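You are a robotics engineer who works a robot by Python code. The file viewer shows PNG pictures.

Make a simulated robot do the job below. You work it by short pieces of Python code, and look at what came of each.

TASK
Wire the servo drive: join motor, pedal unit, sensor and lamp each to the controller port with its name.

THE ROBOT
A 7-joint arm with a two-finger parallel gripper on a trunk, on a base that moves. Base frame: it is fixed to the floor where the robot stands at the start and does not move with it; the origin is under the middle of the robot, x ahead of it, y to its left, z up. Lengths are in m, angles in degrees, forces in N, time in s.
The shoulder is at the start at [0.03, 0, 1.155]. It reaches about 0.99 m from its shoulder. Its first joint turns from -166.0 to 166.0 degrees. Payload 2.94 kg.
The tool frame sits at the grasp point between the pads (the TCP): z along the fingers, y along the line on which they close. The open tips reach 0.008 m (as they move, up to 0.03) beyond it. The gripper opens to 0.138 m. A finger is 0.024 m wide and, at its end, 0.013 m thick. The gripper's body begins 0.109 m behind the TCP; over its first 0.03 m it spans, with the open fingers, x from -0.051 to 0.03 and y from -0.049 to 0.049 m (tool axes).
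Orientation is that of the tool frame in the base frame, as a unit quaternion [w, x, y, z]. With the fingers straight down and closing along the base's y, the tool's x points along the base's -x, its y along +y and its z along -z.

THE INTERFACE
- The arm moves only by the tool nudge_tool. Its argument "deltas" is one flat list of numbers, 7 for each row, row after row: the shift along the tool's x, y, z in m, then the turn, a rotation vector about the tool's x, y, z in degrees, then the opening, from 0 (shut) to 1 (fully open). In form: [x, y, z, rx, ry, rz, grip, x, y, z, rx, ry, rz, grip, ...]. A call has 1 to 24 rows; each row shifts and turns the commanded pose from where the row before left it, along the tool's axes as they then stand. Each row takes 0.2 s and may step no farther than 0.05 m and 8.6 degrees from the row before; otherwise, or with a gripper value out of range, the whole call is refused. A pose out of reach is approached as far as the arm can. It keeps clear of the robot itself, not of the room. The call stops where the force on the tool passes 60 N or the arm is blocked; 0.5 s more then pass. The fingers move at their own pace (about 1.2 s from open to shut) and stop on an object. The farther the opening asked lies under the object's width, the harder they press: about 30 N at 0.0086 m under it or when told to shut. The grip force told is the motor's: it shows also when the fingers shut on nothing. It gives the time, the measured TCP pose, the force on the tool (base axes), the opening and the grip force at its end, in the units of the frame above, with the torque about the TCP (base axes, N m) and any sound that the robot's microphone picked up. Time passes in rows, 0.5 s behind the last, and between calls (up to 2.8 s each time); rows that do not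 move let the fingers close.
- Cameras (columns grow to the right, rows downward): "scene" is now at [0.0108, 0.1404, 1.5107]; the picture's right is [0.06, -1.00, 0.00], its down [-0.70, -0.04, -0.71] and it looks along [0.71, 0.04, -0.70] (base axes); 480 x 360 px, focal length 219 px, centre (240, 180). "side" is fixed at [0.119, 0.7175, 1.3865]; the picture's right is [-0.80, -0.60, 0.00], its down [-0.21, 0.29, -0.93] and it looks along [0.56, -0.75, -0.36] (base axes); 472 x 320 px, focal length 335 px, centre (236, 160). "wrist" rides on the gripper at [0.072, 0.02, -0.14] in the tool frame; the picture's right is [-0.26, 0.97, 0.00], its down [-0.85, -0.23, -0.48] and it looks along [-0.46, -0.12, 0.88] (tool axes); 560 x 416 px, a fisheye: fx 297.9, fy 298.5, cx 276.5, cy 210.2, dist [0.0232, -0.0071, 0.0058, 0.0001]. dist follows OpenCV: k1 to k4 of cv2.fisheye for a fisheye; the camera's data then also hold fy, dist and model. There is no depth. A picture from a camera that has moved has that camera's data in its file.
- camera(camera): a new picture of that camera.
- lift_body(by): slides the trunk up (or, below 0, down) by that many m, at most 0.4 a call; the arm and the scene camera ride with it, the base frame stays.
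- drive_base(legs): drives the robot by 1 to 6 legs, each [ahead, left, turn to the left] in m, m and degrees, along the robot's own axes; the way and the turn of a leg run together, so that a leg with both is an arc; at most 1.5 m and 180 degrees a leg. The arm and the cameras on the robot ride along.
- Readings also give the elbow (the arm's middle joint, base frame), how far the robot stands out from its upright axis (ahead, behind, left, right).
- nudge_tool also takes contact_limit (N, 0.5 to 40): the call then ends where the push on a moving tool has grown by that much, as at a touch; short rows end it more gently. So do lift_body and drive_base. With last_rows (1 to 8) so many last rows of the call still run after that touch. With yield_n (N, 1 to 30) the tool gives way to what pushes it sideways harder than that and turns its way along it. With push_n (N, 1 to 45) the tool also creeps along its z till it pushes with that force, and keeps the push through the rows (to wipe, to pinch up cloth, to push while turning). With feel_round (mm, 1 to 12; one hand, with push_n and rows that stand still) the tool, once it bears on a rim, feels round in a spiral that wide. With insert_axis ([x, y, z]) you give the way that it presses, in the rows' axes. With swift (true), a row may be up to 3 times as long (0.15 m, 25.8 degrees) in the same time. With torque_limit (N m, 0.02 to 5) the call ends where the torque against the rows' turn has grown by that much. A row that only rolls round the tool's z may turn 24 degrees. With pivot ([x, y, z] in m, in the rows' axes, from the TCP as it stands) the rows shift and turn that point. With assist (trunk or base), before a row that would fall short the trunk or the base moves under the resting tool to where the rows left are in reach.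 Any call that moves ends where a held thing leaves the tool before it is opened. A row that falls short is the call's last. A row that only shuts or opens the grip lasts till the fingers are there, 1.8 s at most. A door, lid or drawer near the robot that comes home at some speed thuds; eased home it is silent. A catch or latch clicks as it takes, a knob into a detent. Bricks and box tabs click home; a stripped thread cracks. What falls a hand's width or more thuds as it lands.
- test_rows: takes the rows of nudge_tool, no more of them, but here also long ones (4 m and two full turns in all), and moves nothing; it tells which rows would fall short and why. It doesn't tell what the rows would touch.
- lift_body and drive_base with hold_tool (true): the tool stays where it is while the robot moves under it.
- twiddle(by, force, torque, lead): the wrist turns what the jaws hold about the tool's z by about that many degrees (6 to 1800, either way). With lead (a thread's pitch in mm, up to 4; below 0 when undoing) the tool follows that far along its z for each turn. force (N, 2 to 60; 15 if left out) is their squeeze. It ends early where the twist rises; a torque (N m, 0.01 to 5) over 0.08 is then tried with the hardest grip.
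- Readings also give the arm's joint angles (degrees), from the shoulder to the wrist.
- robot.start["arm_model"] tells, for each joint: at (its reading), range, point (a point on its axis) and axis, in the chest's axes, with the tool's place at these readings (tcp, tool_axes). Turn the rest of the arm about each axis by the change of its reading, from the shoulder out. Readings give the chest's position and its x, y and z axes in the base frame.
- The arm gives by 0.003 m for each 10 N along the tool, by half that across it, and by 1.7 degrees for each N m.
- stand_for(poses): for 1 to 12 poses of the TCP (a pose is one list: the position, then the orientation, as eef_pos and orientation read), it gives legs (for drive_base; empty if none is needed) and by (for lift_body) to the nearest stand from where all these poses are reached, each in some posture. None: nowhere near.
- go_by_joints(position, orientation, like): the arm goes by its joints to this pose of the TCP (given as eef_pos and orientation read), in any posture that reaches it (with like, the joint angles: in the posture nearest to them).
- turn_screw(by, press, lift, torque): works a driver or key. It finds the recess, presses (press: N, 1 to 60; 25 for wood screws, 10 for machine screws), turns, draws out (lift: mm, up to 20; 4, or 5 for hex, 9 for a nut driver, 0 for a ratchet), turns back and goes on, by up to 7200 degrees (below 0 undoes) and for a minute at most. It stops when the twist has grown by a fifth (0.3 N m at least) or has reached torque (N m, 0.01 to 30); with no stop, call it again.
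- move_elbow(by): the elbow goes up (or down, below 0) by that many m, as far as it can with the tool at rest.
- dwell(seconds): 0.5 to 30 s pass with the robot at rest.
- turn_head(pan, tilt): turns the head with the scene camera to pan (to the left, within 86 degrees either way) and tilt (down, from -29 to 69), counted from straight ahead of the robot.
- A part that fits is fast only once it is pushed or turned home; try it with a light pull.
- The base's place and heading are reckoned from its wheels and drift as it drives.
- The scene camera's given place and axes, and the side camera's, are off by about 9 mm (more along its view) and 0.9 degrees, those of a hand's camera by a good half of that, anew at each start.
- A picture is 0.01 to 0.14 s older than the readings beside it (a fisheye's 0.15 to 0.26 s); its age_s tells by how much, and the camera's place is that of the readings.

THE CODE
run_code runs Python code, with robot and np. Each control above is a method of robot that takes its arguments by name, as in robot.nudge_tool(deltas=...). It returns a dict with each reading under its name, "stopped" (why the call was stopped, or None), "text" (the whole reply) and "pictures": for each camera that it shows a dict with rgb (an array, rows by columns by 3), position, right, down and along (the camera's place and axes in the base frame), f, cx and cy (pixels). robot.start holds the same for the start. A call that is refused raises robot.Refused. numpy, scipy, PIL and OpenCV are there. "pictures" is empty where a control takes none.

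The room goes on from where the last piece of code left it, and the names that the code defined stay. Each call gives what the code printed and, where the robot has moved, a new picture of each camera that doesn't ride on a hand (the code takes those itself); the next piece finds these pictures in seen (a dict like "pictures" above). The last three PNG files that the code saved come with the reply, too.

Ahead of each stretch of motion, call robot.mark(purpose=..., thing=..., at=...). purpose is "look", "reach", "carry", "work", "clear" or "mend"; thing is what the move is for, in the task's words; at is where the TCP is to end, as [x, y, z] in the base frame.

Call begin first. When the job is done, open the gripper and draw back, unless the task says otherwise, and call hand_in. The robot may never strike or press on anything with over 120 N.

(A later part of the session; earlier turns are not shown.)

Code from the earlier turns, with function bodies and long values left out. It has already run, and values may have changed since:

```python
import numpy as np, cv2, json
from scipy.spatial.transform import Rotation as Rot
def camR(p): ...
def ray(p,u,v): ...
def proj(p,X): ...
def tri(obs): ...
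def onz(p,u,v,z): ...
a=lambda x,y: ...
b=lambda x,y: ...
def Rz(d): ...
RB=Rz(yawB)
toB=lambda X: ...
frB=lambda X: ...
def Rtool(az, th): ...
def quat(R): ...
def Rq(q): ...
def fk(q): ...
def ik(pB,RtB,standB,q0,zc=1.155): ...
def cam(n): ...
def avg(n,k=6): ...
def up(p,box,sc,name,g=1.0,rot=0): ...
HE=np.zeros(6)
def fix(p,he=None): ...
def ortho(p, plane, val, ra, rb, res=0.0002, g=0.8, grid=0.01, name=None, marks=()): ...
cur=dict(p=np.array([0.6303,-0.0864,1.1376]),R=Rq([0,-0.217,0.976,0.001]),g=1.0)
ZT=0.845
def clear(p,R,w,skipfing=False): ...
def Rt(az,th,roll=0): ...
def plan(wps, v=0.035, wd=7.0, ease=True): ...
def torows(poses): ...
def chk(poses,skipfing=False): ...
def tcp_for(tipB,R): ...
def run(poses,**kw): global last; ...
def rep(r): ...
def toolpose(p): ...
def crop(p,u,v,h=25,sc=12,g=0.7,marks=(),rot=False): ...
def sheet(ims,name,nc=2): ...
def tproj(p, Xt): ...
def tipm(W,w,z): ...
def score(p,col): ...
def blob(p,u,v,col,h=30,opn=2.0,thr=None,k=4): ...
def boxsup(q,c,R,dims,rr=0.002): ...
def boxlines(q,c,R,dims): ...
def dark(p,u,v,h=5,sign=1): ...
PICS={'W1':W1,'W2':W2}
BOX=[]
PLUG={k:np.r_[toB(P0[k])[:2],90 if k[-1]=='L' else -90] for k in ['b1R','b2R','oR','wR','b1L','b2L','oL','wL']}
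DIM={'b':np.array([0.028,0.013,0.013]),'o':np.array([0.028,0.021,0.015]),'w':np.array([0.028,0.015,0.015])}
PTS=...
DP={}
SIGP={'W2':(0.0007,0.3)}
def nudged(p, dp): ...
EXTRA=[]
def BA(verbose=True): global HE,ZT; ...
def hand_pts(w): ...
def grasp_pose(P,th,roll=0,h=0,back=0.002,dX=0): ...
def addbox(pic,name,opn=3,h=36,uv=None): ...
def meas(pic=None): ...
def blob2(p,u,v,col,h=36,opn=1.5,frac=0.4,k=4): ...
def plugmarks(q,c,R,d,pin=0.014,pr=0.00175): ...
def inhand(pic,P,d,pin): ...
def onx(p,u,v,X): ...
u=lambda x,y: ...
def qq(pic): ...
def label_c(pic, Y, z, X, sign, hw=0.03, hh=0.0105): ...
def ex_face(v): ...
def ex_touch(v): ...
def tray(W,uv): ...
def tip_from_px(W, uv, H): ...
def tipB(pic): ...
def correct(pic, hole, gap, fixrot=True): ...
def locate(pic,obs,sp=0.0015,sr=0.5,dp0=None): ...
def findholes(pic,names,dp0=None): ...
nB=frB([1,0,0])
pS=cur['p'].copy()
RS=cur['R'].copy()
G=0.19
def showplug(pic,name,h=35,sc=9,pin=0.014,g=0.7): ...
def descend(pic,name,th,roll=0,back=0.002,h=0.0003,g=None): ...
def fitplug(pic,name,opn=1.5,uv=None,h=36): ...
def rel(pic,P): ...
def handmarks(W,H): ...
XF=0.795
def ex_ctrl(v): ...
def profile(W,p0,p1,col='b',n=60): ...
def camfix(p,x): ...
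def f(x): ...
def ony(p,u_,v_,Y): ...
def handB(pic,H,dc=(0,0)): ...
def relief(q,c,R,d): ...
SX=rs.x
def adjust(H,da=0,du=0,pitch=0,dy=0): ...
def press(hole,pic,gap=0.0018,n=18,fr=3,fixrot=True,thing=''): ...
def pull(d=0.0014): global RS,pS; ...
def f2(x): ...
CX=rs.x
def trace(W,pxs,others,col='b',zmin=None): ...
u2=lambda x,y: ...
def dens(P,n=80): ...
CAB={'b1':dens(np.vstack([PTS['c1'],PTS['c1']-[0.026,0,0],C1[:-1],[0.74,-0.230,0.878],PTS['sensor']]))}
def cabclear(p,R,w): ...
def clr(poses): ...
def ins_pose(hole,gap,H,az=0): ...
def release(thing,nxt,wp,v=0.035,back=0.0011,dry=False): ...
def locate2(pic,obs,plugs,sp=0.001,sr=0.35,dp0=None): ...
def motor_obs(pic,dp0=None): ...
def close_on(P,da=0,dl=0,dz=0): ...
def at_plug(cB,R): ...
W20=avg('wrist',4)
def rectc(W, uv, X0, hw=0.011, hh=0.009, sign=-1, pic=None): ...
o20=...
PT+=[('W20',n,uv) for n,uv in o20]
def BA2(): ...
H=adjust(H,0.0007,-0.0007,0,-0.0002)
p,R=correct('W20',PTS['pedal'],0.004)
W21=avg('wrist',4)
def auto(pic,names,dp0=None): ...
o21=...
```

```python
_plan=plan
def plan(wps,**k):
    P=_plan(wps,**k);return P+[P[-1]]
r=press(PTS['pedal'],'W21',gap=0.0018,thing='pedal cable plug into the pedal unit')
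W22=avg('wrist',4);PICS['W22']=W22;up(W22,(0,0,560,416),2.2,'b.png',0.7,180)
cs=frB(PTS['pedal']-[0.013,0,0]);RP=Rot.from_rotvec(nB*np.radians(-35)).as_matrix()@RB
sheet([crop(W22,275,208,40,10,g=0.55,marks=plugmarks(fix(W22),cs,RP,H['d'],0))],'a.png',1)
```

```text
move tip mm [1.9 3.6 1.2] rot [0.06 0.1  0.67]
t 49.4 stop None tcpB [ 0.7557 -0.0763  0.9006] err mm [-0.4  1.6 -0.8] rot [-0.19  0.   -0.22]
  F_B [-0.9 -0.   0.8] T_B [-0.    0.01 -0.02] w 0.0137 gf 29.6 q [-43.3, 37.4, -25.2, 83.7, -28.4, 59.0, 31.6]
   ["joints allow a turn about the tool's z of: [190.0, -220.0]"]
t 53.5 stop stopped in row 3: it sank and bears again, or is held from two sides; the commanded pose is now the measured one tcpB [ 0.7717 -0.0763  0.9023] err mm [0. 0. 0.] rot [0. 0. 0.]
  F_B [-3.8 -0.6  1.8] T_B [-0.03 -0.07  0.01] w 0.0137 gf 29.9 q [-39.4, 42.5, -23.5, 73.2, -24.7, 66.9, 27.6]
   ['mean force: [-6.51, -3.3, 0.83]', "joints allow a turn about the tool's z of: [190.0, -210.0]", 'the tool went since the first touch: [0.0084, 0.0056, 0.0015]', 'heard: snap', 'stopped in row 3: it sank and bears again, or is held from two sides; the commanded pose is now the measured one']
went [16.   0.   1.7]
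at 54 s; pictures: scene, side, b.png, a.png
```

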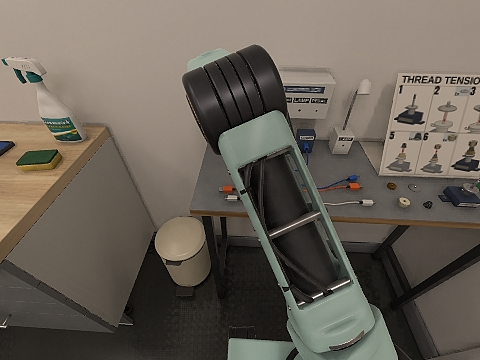

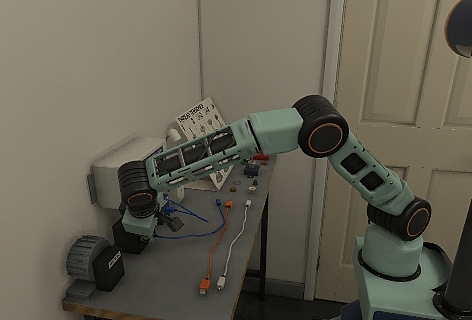

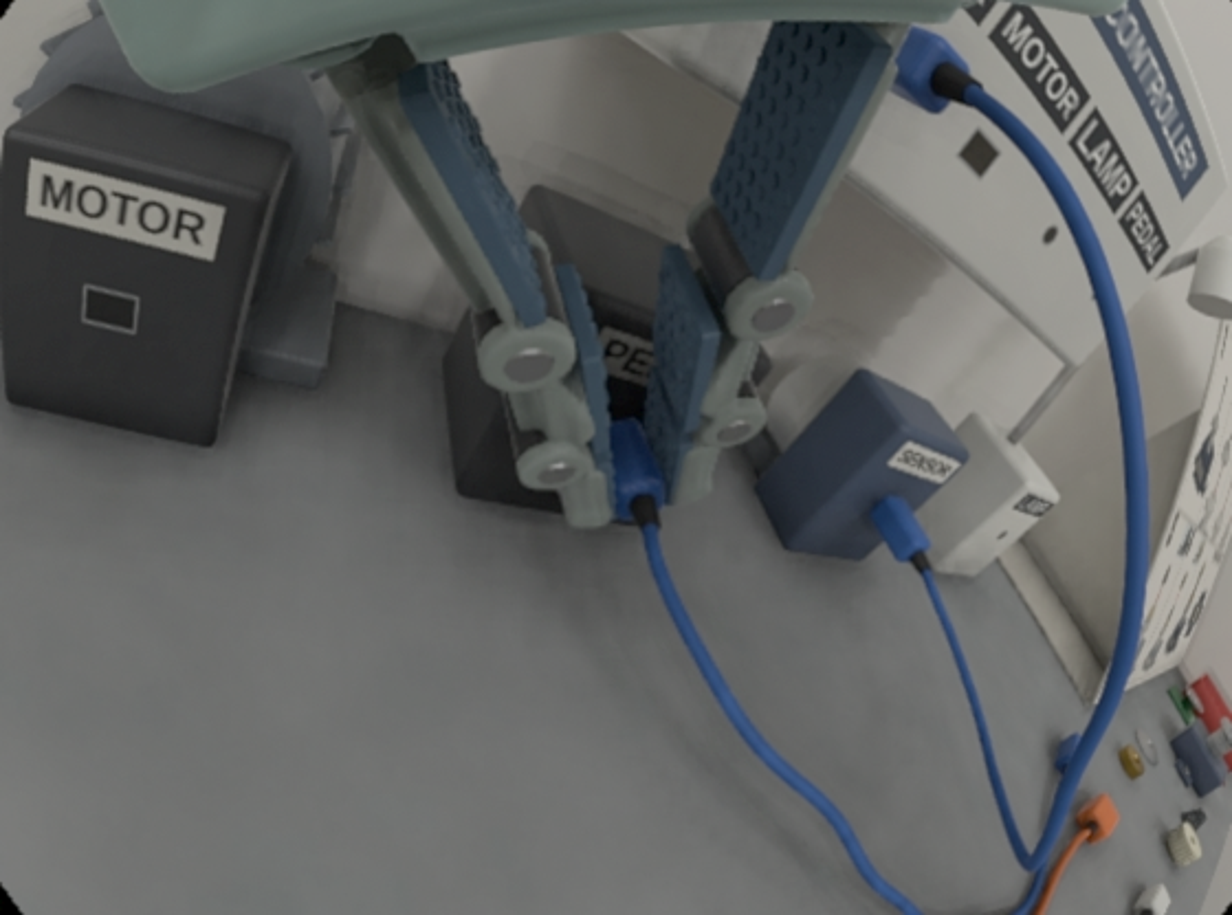

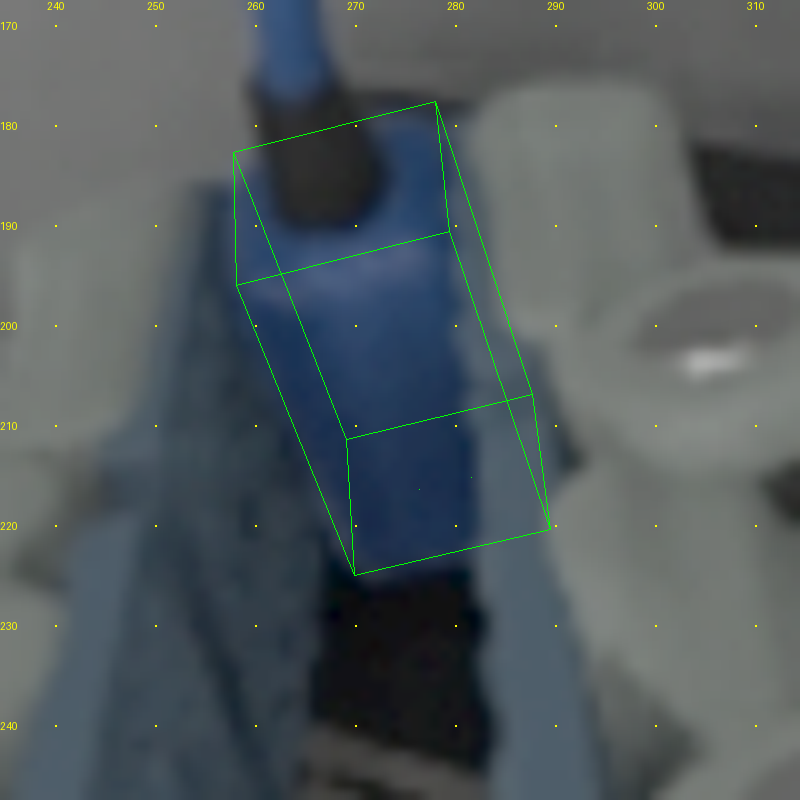

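```python
r=pull(0.0022)
Sa=avg('scene',8);Da=avg('side',8);qsc=camfix(Sa,CX);qs=camfix(Da,SX)
def ortho2(q,z,ra,rb,res,g=0.7,marks=()):
    return ortho(q,'z',z,ra,rb,res,g=g,marks=marks,grid=0.02)
sheet([ortho2(qsc,ZT+0.006,(0.54,0.80),(-0.44,-0.22),0.0004),ortho2(qs,ZT+0.006,(0.54,0.80),(-0.44,-0.22),0.0004)],'a.png')
up(Da,(150,185,265,300),9,'b.png',0.6)
```

```text
t 54.4 stop None tcpB [ 0.7715 -0.0763  0.9022] err mm [ 2.1 -0.  -0.1] rot [-0.03 -0.25 -0.04]
  F_B [ 2.7 -0.5  2.4] T_B [-0.06 -0.19  0.11] w 0.0137 gf 30.1 q [-39.6, 42.3, -23.6, 73.7, -24.9, 66.5, 27.9]
   ['mean force: [2.35, 0.16, 1.82]', "joints allow a turn about the tool's z of: [190.0, -210.0]"]
moved mm [-0.1329 -0.0484 -0.1   ]
at 54 s; pictures: scene, side, a.png, b.png
```

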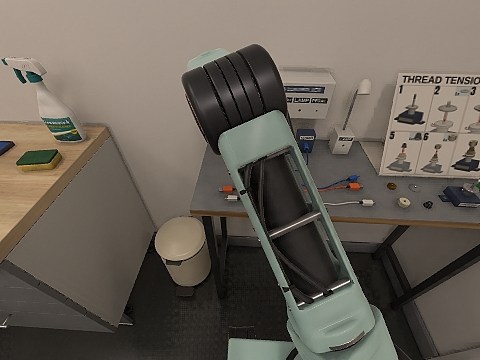

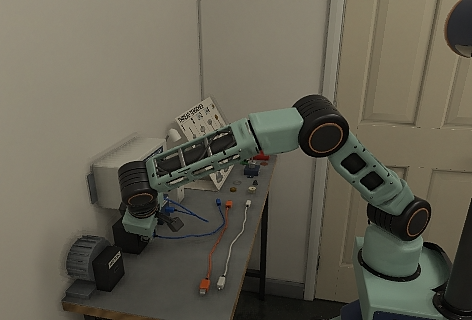

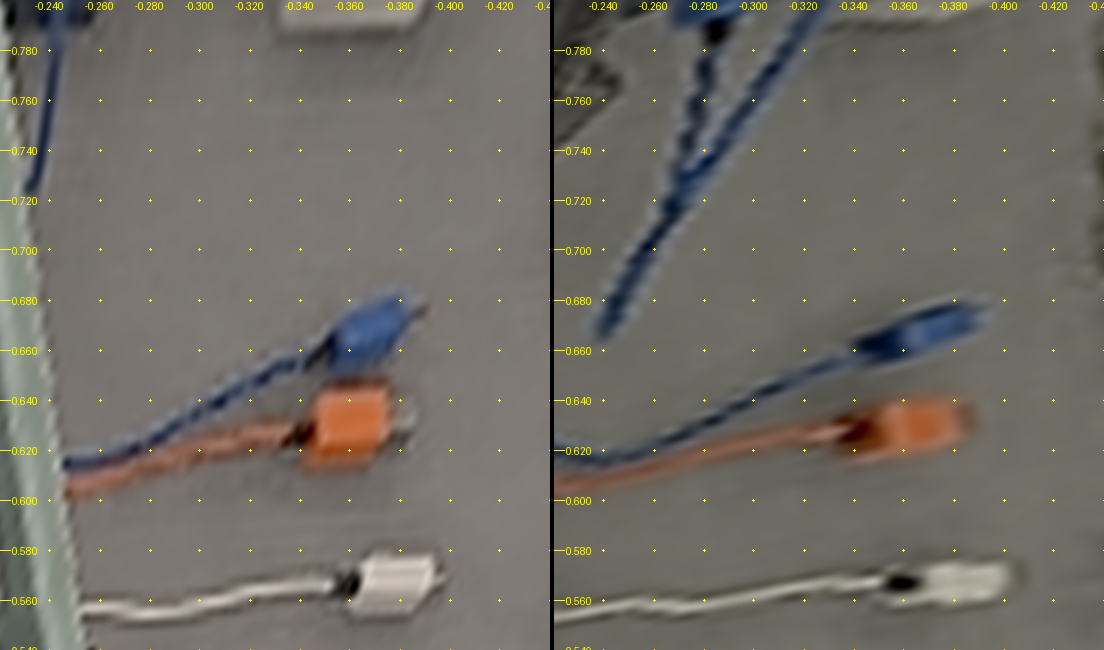

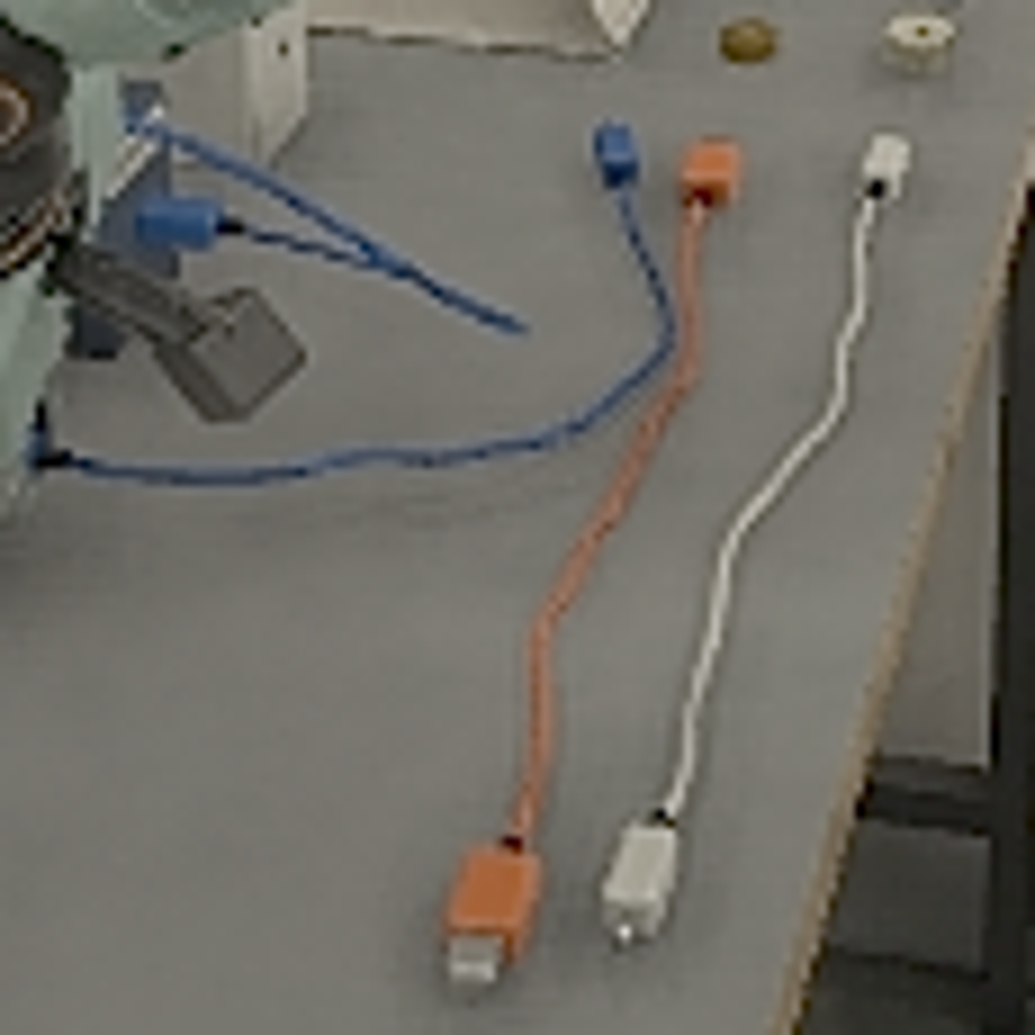

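```python
PLUG['b2R2']=np.array([0.668,-0.368,-68.])
CAB['b2']=dens(np.array([PTS['pedal'],[0.765,-0.092,0.88],[0.72,-0.097,0.873],[0.68,-0.115,0.865],[0.645,-0.155,0.853],[0.62,-0.22,0.844],[0.625,-0.28,0.844],[0.655,-0.335,0.845]]))
G2=0.165
ph,Rh=grasp_pose(PLUG['b2R2'],20,0,0.021,0.0025)
wp=[(pS-RS[:,2]*0.028-nB*0.004,RS,G),(frB([0.675,-0.045,0.965]),Rt(-8,20,-22),G),(frB([0.615,-0.15,0.985]),Rt(-30,20,-6),G),(frB([0.635,-0.30,0.955]),Rt(-58,20),G2),(ph,Rh,G2)]
poses=release('','',wp,v=0.04,dry=True)
```

```text
[('pedal', 0.011, 'b1:prox', 0.017), ('pedal', 0.046, 'b1:fing', 0.021), ('pedal', 0.089, 'b1:fing', 0.021), ('pedal', 0.103, 'b1:tip', 0.015), ('ctrl', 0.118, 'b1:tip', 0.009), ('ctrl', 0.133, 'b1:tip', 0.014), ('ctrl', 0.147, 'b1:tip', 0.025), ('ctrl', 0.153, 'b1:tip', 0.044), ('ctrl', 0.147, 'b1:tip', 0.061), ('ctrl', 0.136, 'b1:tip', 0.073), ('ctrl', 0.123, 'b2:tip', 0.077), ('lamph', 0.105, 'b2:tip', 0.054), ('lamph', 0.088, 'b2:tip', 0.031), ('lamph', 0.08, 'b2:tip', 0.028), ('lamph', 0.08, 'b2:tip', 0.028)]
at 54 s; pictures: none, as the robot has not moved
```

```python
wp=[(pS-RS[:,2]*0.028-nB*0.004,RS,G),(frB([0.665,-0.028,0.965]),Rt(-8,20,-22),G),(frB([0.602,-0.14,0.985]),Rt(-30,20,-6),G),(frB([0.635,-0.30,0.955]),Rt(-58,20),G2),(ph,Rh,G2)]
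poses=release('','',wp,v=0.04,dry=True)
assert min(cabclear(p,R,0.026)[1] for p,R,g in poses)>0.014
r=release('pedal cable plug in the pedal unit','pedal cable, second plug',wp,v=0.04)
W23=avg('wrist',4);PICS['W23']=W23;up(W23,(0,0,560,416),2.2,'a.png',0.7,180)
up(avg('side',6),(110,180,240,290),8,'b.png',0.6)
```

```text
[('pedal', 0.01, 'b1:prox', 0.017), ('pedal', 0.043, 'b1:fing', 0.024), ('pedal', 0.088, 'b1:fing', 0.031), ('motor', 0.112, 'b1:tip', 0.04), ('pedal', 0.12, 'b1:tip', 0.028), ('ctrl', 0.135, 'b1:tip', 0.027), ('ctrl', 0.151, 'b1:tip', 0.029), ('ctrl', 0.164, 'b1:tip', 0.037), ('ctrl', 0.163, 'b1:tip', 0.052), ('ctrl', 0.152, 'b1:tip', 0.064), ('ctrl', 0.137, 'b1:tip', 0.075), ('ctrl', 0.122, 'b2:tip', 0.076), ('lamph', 0.103, 'b2:tip', 0.053), ('lamph', 0.087, 'b2:tip', 0.031), ('lamph', 0.08, 'b2:tip', 0.028), ('lamph', 0.08, 'b2:tip', 0.028)]
[('pedal', 0.01, 'b1:prox', 0.017), ('pedal', 0.043, 'b1:fing', 0.024), ('pedal', 0.088, 'b1:fing', 0.031), ('motor', 0.112, 'b1:tip', 0.04), ('pedal', 0.12, 'b1:tip', 0.028), ('ctrl', 0.135, 'b1:tip', 0.027), ('ctrl', 0.151, 'b1:tip', 0.029), ('ctrl', 0.164, 'b1:tip', 0.037), ('ctrl', 0.163, 'b1:tip', 0.052), ('ctrl', 0.152, 'b1:tip', 0.064), ('ctrl', 0.137, 'b1:tip', 0.075), ('ctrl', 0.122, 'b2:tip', 0.076), ('lamph', 0.103, 'b2:tip', 0.053), ('lamph', 0.087, 'b2:tip', 0.031), ('lamph', 0.08, 'b2:tip', 0.028), ('lamph', 0.08, 'b2:tip', 0.028)]
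t 55.1 stop None tcpB [ 0.7707 -0.0754  0.9017] err mm [ 0.2  0.9 -0.6] rot [-0.17  0.25 -0.1 ]
  F_B [-0.6 -0.4 -0.1] T_B [ 0.01 -0.    0.02] w 0.0261 gf 0.1 q [-39.5, 42.6, -23.4, 73.2, -24.6, 67.0, 27.5]
   ["joints allow a turn about the tool's z of: [190.0, -210.0]"]
t 58.6 stop None tcpB [ 0.6627 -0.3564  0.8922] err mm [-0.7  0.1 -2.3] rot [ 0.12  0.29 -0.17]
  F_B [-0.4 -0.3 -0.2] T_B [-0.04  0.01  0.01] w 0.0233 gf 0.1 q [-20.7, 24.9, -40.9, 101.1, 0.5, 47.5, 52.2]
   ["joints allow a turn about the tool's z of: [170.0, -250.0]"]
at 59 s; pictures: scene, side, a.png, b.png
```

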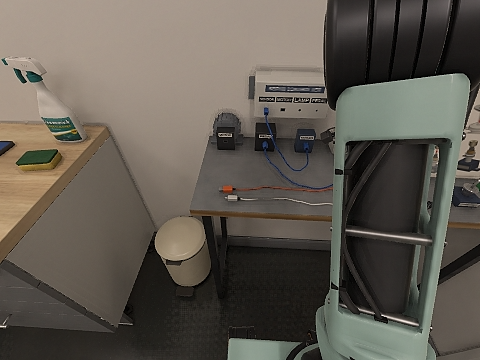

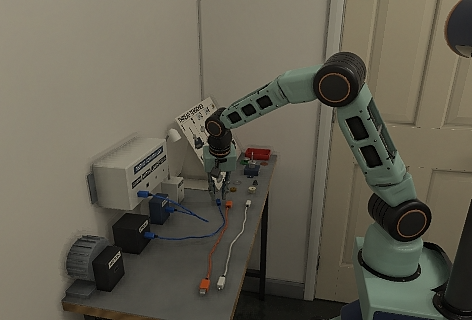

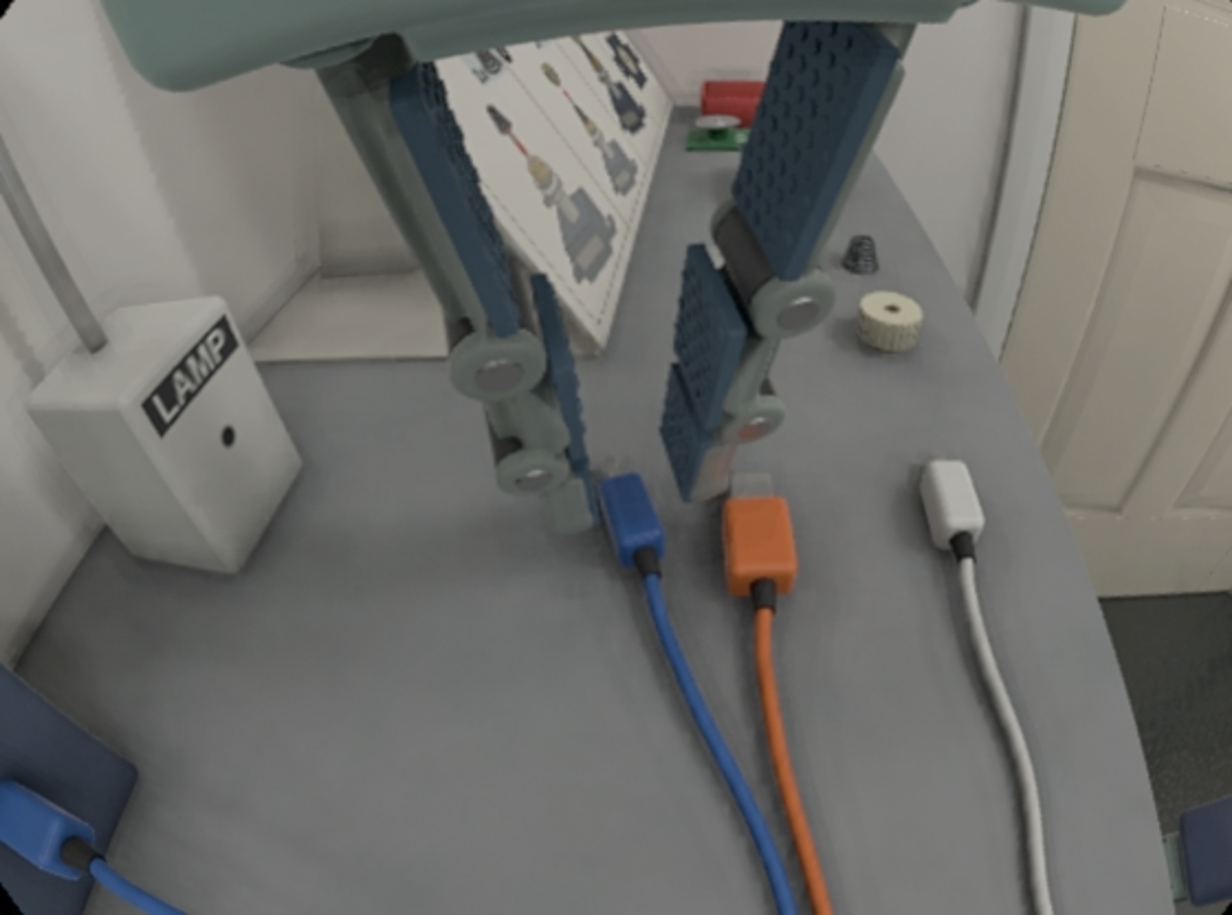

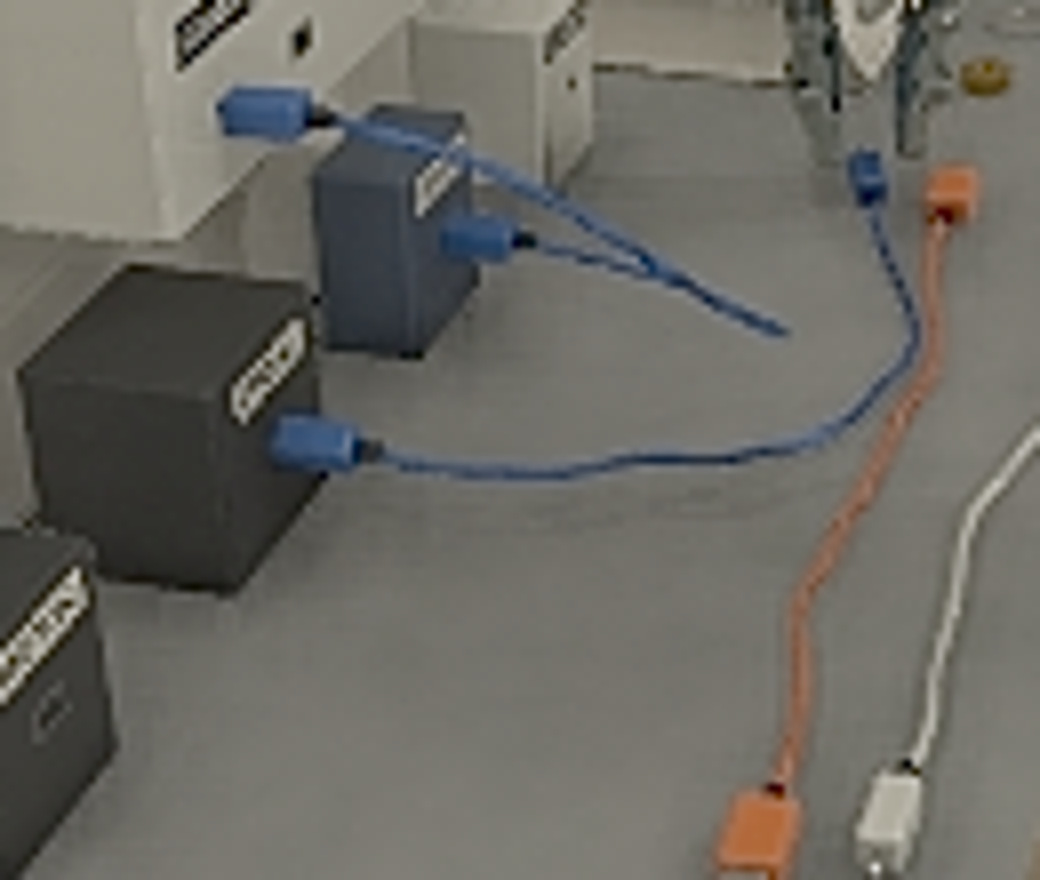

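```python
for k in ('W6','W13','W20'):SIGP[k]=(0.002,0.8)
for k in ('W10','W17'):SIGP[k]=(0.0013,0.5)
SIGP['W21']=(0.001,0.25);SIGP['W23']=(0.0008,0.2)
PT+=[('W21',n,uv) for n,uv in o21]
PT+=[('W23','lamp',dark(W23,*u2(228,437),8)),('W23','knob',dark(W23,*u2(893,309),4))]
PLUG['oR2']=PLUG['oR'].copy()
ims=[addbox('W23','b2R2',1.5,uv=u2(632,515)),addbox('W23','oR2',2,uv=u2(760,540)),addbox('W23','wR',3,uv=u2(953,500))]
BA2();print(HE,ZT,DP['W23'],DIM);[print(k,PLUG[k]) for k in('b2R2','oR','oR2','wR')];[print(k,PTS[k]) for k in('c1','c2','c3','c4','lamp','sensor','pedal','motor')]
rel('W23',PLUG['b2R2'])
def foot(P,w,back=0.0025,dl=0,th=20):
    n=np.array([np.cos(np.radians(P[2])),np.sin(np.radians(P[2]))]);l=np.array([-n[1],n[0]]);c=P[:2]-back*n+dl*l
    return [np.array([c+n*a_+l*s_*b_ for a_,b_ in((0.0113,w/2),(0.0113,w/2+0.013),(-0.0145,w/2+0.013),(-0.0145,w/2),(0.0113,w/2))]) for s_ in(-1,1)]
def rect(P,d):
    n=np.array([np.cos(np.radians(P[2])),np.sin(np.radians(P[2]))]);l=np.array([-n[1],n[0]]);return np.array([P[:2]+n*a_*d[0]/2+l*b_*d[1]/2 for a_,b_ in((1,1),(1,-1),(-1,-1),(-1,1),(1,1))])
ortho(nudged(W23,DP['W23']),'z',ZT+0.0125,(0.60,0.71),(-0.41,-0.32),0.00013,marks=foot(PLUG['b2R2'],0.0233)+[rect(PLUG['b2R2'],DIM['b']),rect(PLUG['oR2'],DIM['o'])],name='b.png')
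sheet(ims+[showplug('W23',n,30,8) for n in('b2R2','oR2','wR')],'a.png',3)
```

```text
[ 0.0032  0.0025  0.0043  0.0104 -0.001  -0.0039] 0.8411053181932816 [ 0.0002 -0.0001 -0.0006 -0.0003  0.0003  0.001 ] {'b': array([0.0252, 0.0129, 0.0129]), 'o': array([0.0265, 0.0178, 0.0129]), 'w': array([0.0258, 0.0113, 0.0129])}
b2R2 [  0.6664  -0.3654 -67.3403]
oR [  0.6299  -0.358  -84.0606]
oR2 [  0.6292  -0.3578 -84.2056]
wR [  0.5668  -0.376  -90.3725]
c1 [ 0.7959 -0.0842  1.0048]
c2 [ 0.7958 -0.1359  1.0048]
c3 [ 0.7957 -0.1877  1.0048]
c4 [ 0.7955 -0.2394  1.0048]
lamp [ 0.7948 -0.3609  0.8802]
sensor [ 0.7951 -0.2319  0.8802]
pedal [ 0.7954 -0.092   0.8802]
motor [0.7957 0.0478 0.8802]
tips vs plug mm: along 0.2 left -1.0  low corner over table 20.0  yaw -0.7
at 59 s; pictures: b.png, a.png
```

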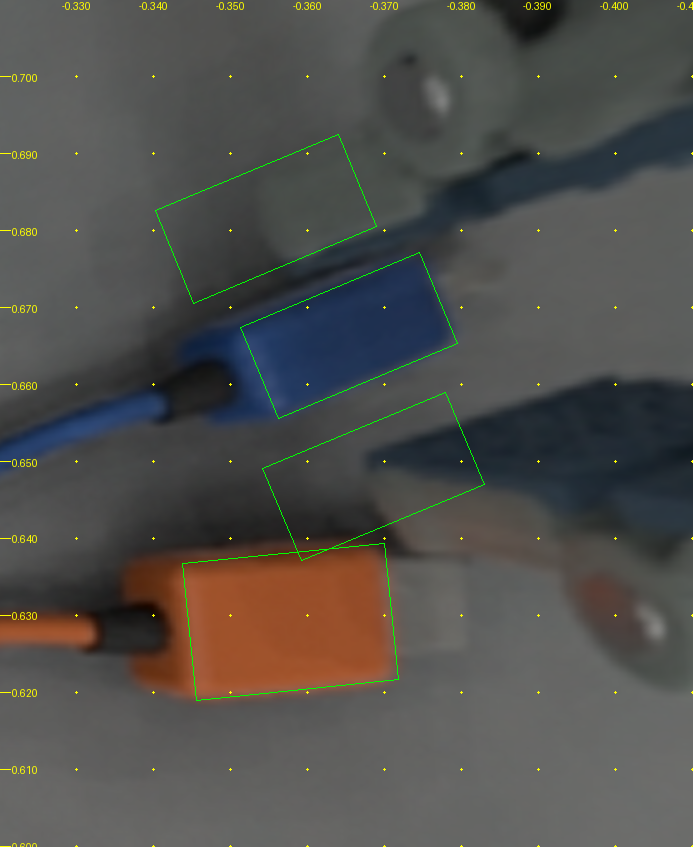

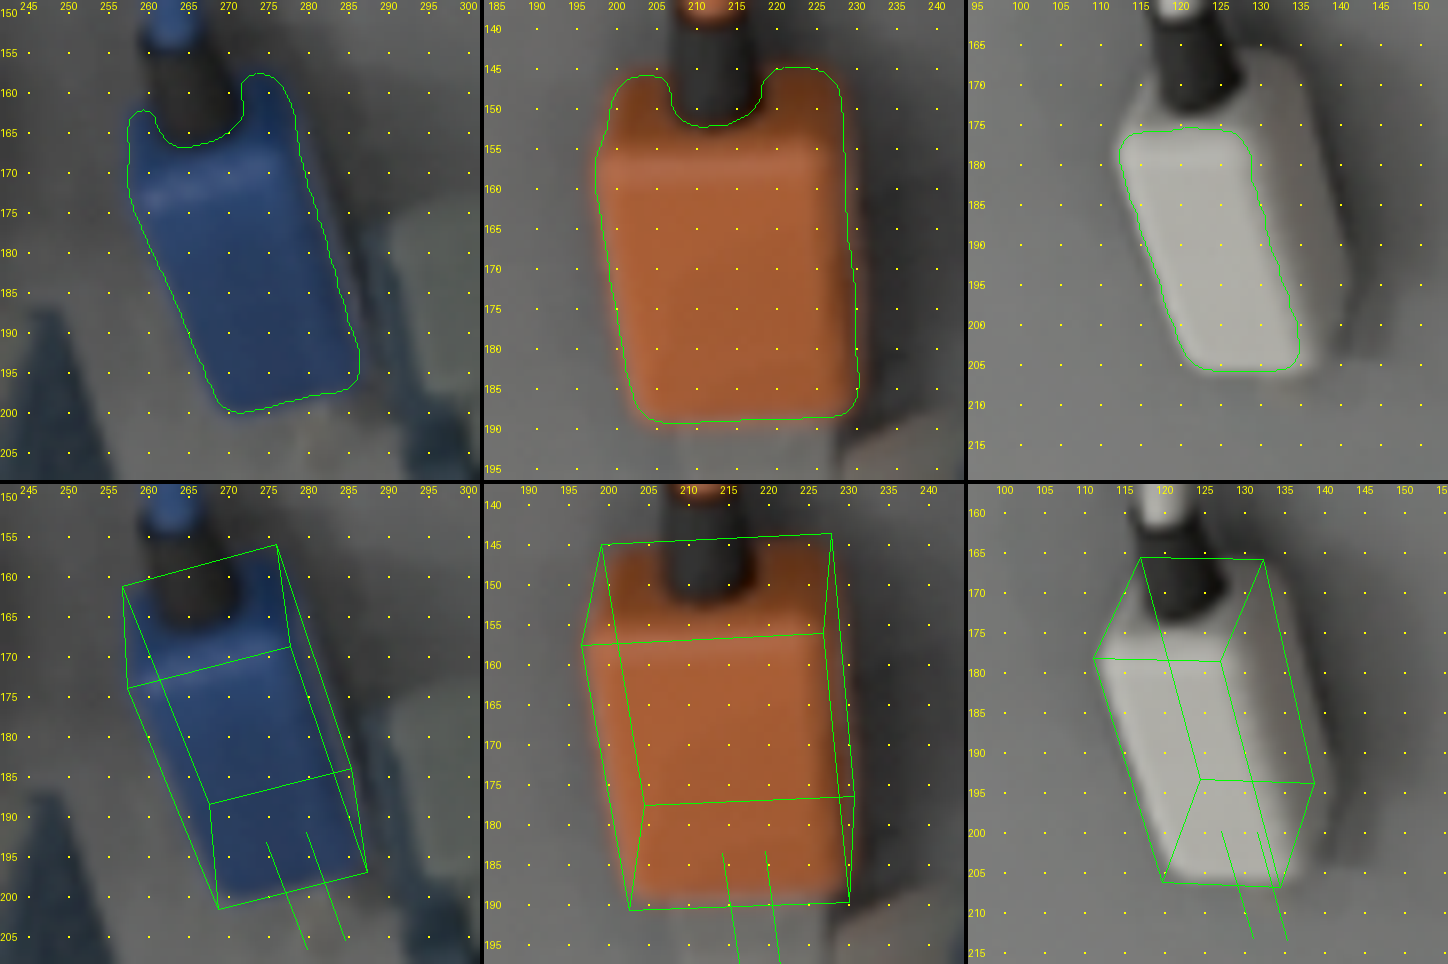

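```python
P=PLUG['b2R2'].copy();l=np.array([-np.sin(np.radians(P[2])),np.cos(np.radians(P[2]))]);P[:2]+=0.0017*l;P[2]-=6;PLUG['tmp']=P
r=descend('W23','tmp',20,back=0.0025,h=-0.0003)
W24=avg('wrist',4);PICS['W24']=W24
locate2('W24',auto('W24',['lamp'])+[('knob',dark(W24,*proj(fix(W24),frB(PTS['knob'])),4))],['oR2']);PLUG['b2R3']=fitplug('W24','b2R2');rel('W24',PLUG['b2R3'])
sheet([showplug('W24','b2R3',70,7)],'a.png',1)
```

```text
off [1.4 0.3 2. ] move [  2.4   4.  -19.3]
t 60.3 stop None tcpB [ 0.6657 -0.3519  0.8746] err mm [-0.1  0.6 -0.5] rot [ 0.2   0.07 -0.13]
  F_B [-0.1 -0.  -0.2] T_B [0.02 0.05 0.04] w 0.0233 gf 0.0 q [-22.2, 27.7, -41.8, 101.1, 1.3, 46.5, 58.2]
   ["joints allow a turn about the tool's z of: [160.0, -260.0]"]
W24 dp [-0.5 -0.4  3.4] [ 0.14 -0.02  0.16] rms 0.7
b2R2 [  0.6673  -0.3657 -67.2603] rms 0.87
tips vs plug mm: along -3.8 left 3.4  low corner over table 4.8  yaw -5.9
at 60 s; pictures: scene, side, a.png
```

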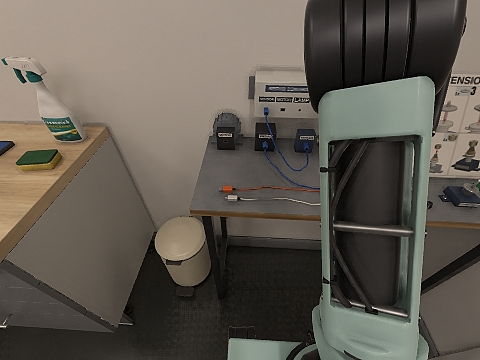

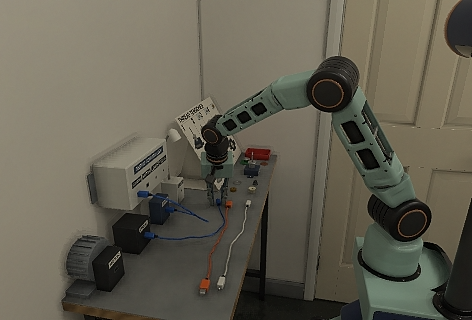

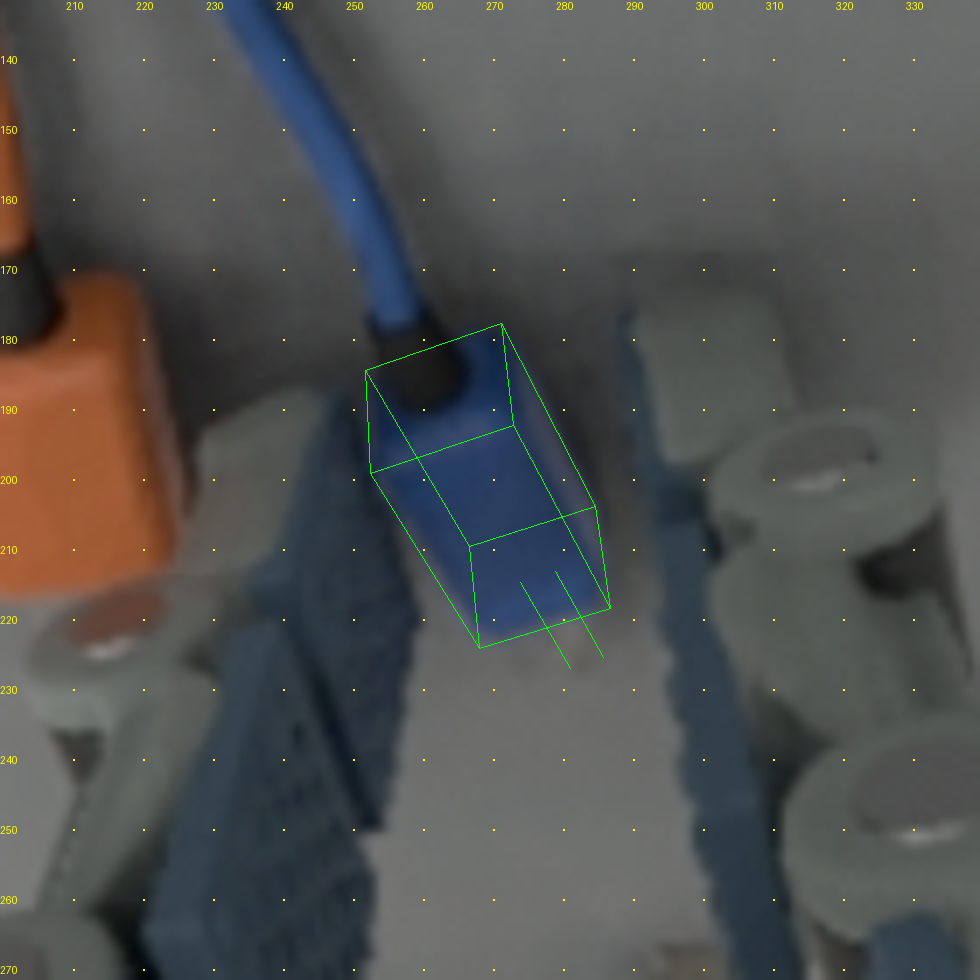

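```python
n_=np.array([np.cos(np.radians(P[2])),np.sin(np.radians(P[2])),0]);l_=np.array([-n_[1],n_[0],0])
p=cur['p']+frB(n_*0.0008+[0,0,-0.002]);R=cur['R'];p2=p-frB(l_*0.002)
r=run([(p,R,cur['g']),(p2,R,0.0),(p2,R,0.0),(p2,R,0.0)])
W25=avg('wrist',4);PICS['W25']=W25
o25=auto('W25',['lamp'])+[('knob',dark(W25,*proj(fix(W25),frB(PTS['knob'])),4))]
locate2('W25',o25,['oR2'])
# the plug now lies square between the pads
pm,Rm=meas('W25');y=toB(Rm[:,1]);Pn=PLUG['b2R3'].copy();Pn[2]=np.degrees(np.arctan2(-y[0],y[1]));rel('W25',Pn)
H=inhand('W25',Pn,DIM['b'],0.014)
sheet([crop(W25,272,205,32,10,g=0.55,marks=handmarks(W25,H)),crop(W25,272,205,32,10,g=0.55)]+[crop(W25,*uv,16,10,marks=[uv]) for n,uv in o25],'a.png')
```

```text
t 61.2 stop None tcpB [ 0.6646 -0.3526  0.8723] err mm [ 0.4  1.2 -0.8] rot [ 0.2   0.07 -0.13]
  F_B [-0.2 -0.8  0.7] T_B [-0.02 -0.01 -0.01] w 0.0141 gf 29.9 q [-22.1, 27.6, -41.8, 101.6, 1.2, 46.1, 58.2]
   ['mean force: [0.42, -0.09, -0.18]', "joints allow a turn about the tool's z of: [160.0, -260.0]"]
W25 dp [-0.3 -0.2  0.4] [0.25 0.05 0.2 ] rms 0.99
tips vs plug mm: along -3.8 left 0.6  low corner over table 0.4  yaw 0.0
in hand [-0.0042 -0.0006  0.0285] [-0.9395  0.      0.3425]
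at 61 s; pictures: scene, side, a.png
```

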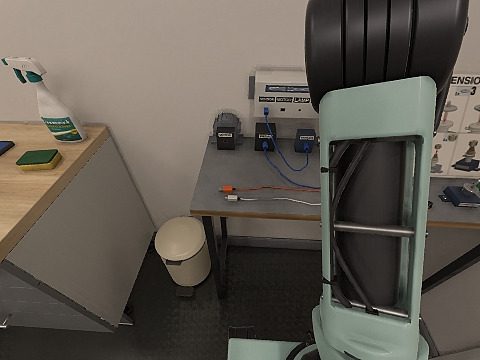

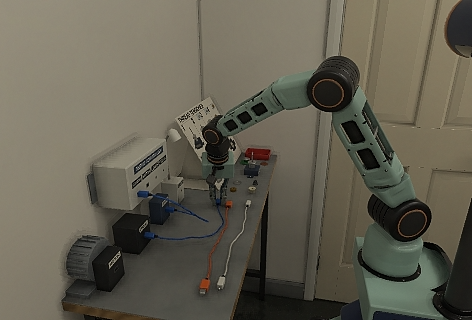

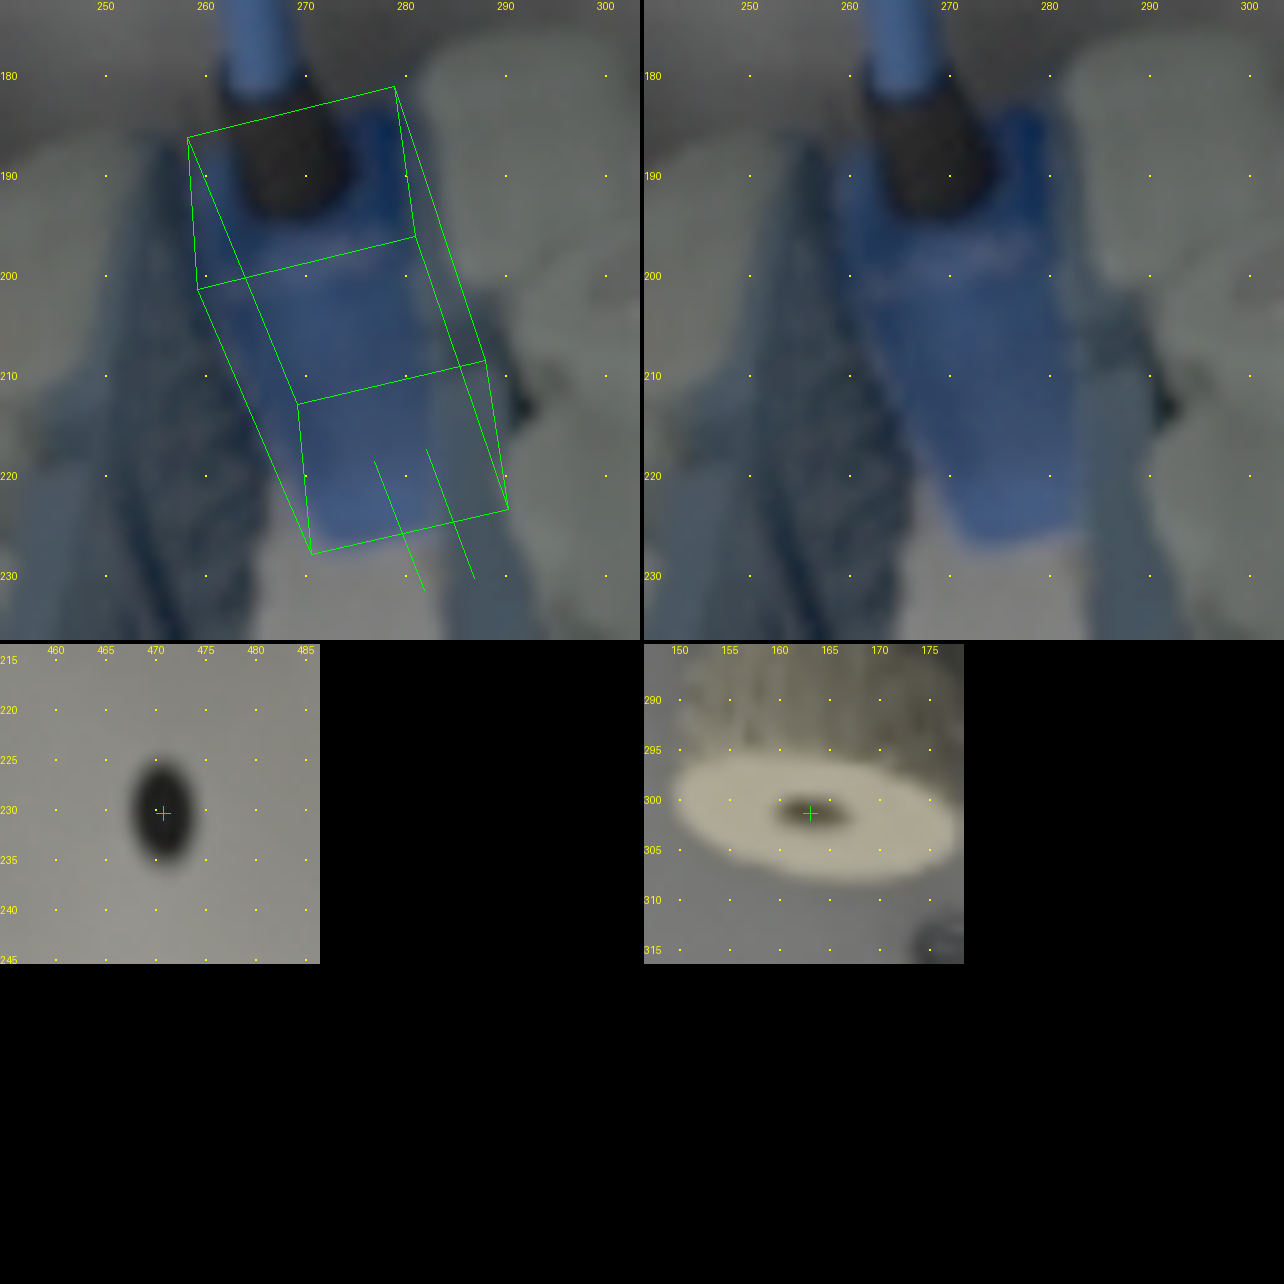

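```python
H=adjust(H,0.001,0,0,0)
pI,RI=ins_pose(PTS['c4'],0.007,H);pI=pI+[0,0,0.001]
p0,R0=cur['p'],cur['R'];del CAB['b2']
Ra=Rt(-50,20);Rb=Rt(-15,20)
wp=[(p0+frB([0.002,0,0.018]),R0,0),(at_plug([0.695,-0.325,0.925],Ra),Ra,0),(at_plug([0.735,-0.26,0.992],Rb),Rb,0),(pI,RI,0)]
poses=plan(wp,v=0.028);clr(poses)
robot.mark(purpose='carry',thing='pedal cable plug to the PEDAL port',at=ins_pose(PTS['c4'],0,H)[0].tolist())
r=run(poses)
W26=avg('wrist',4);PICS['W26']=W26
sheet([crop(W26,275,215,40,10,g=0.6,marks=handmarks(W26,H)+[(proj(fix(W26),frB(PTS['c4'])),(255,0,0))])],'a.png',1);up(W26,(0,0,560,416),2.2,'b.png',0.7,180)
```

```text
[('lamph', 0.075, 'b1:cam', 0.092), ('lamph', 0.077, 'b1:fing', 0.103), ('lamph', 0.079, 'b1:fing', 0.093), ('ctrl', 0.078, 'b1:tip', 0.085), ('ctrl', 0.075, 'b1:tip', 0.081), ('ctrl', 0.067, 'b1:tip', 0.083), ('ctrl', 0.06, 'b1:tip', 0.089), ('ctrl', 0.053, 'b1:tip', 0.097), ('ctrl', 0.047, 'b1:tip', 0.106), ('ctrl', 0.038, 'b1:tip', 0.113), ('ctrl', 0.029, 'b1:tip', 0.117), ('ctrl', 0.025, 'b1:tip', 0.118), ('ctrl', 0.025, 'b1:tip', 0.118)]
t 64.0 stop None tcpB [ 0.7485 -0.2384  1.0289] err mm [ 1.2  1.  -2.3] rot [-0.05  0.11 -0.04]
  F_B [-0.  -0.1 -0.7] T_B [-0.03  0.01 -0.06] w 0.0141 gf 30.2 q [-9.8, 18.8, -22.4, 81.4, 11.9, 61.8, -13.9]
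   ["joints allow a turn about the tool's z of: [210.0, -170.0]"]
at 64 s; pictures: scene, side, a.png, b.png
```

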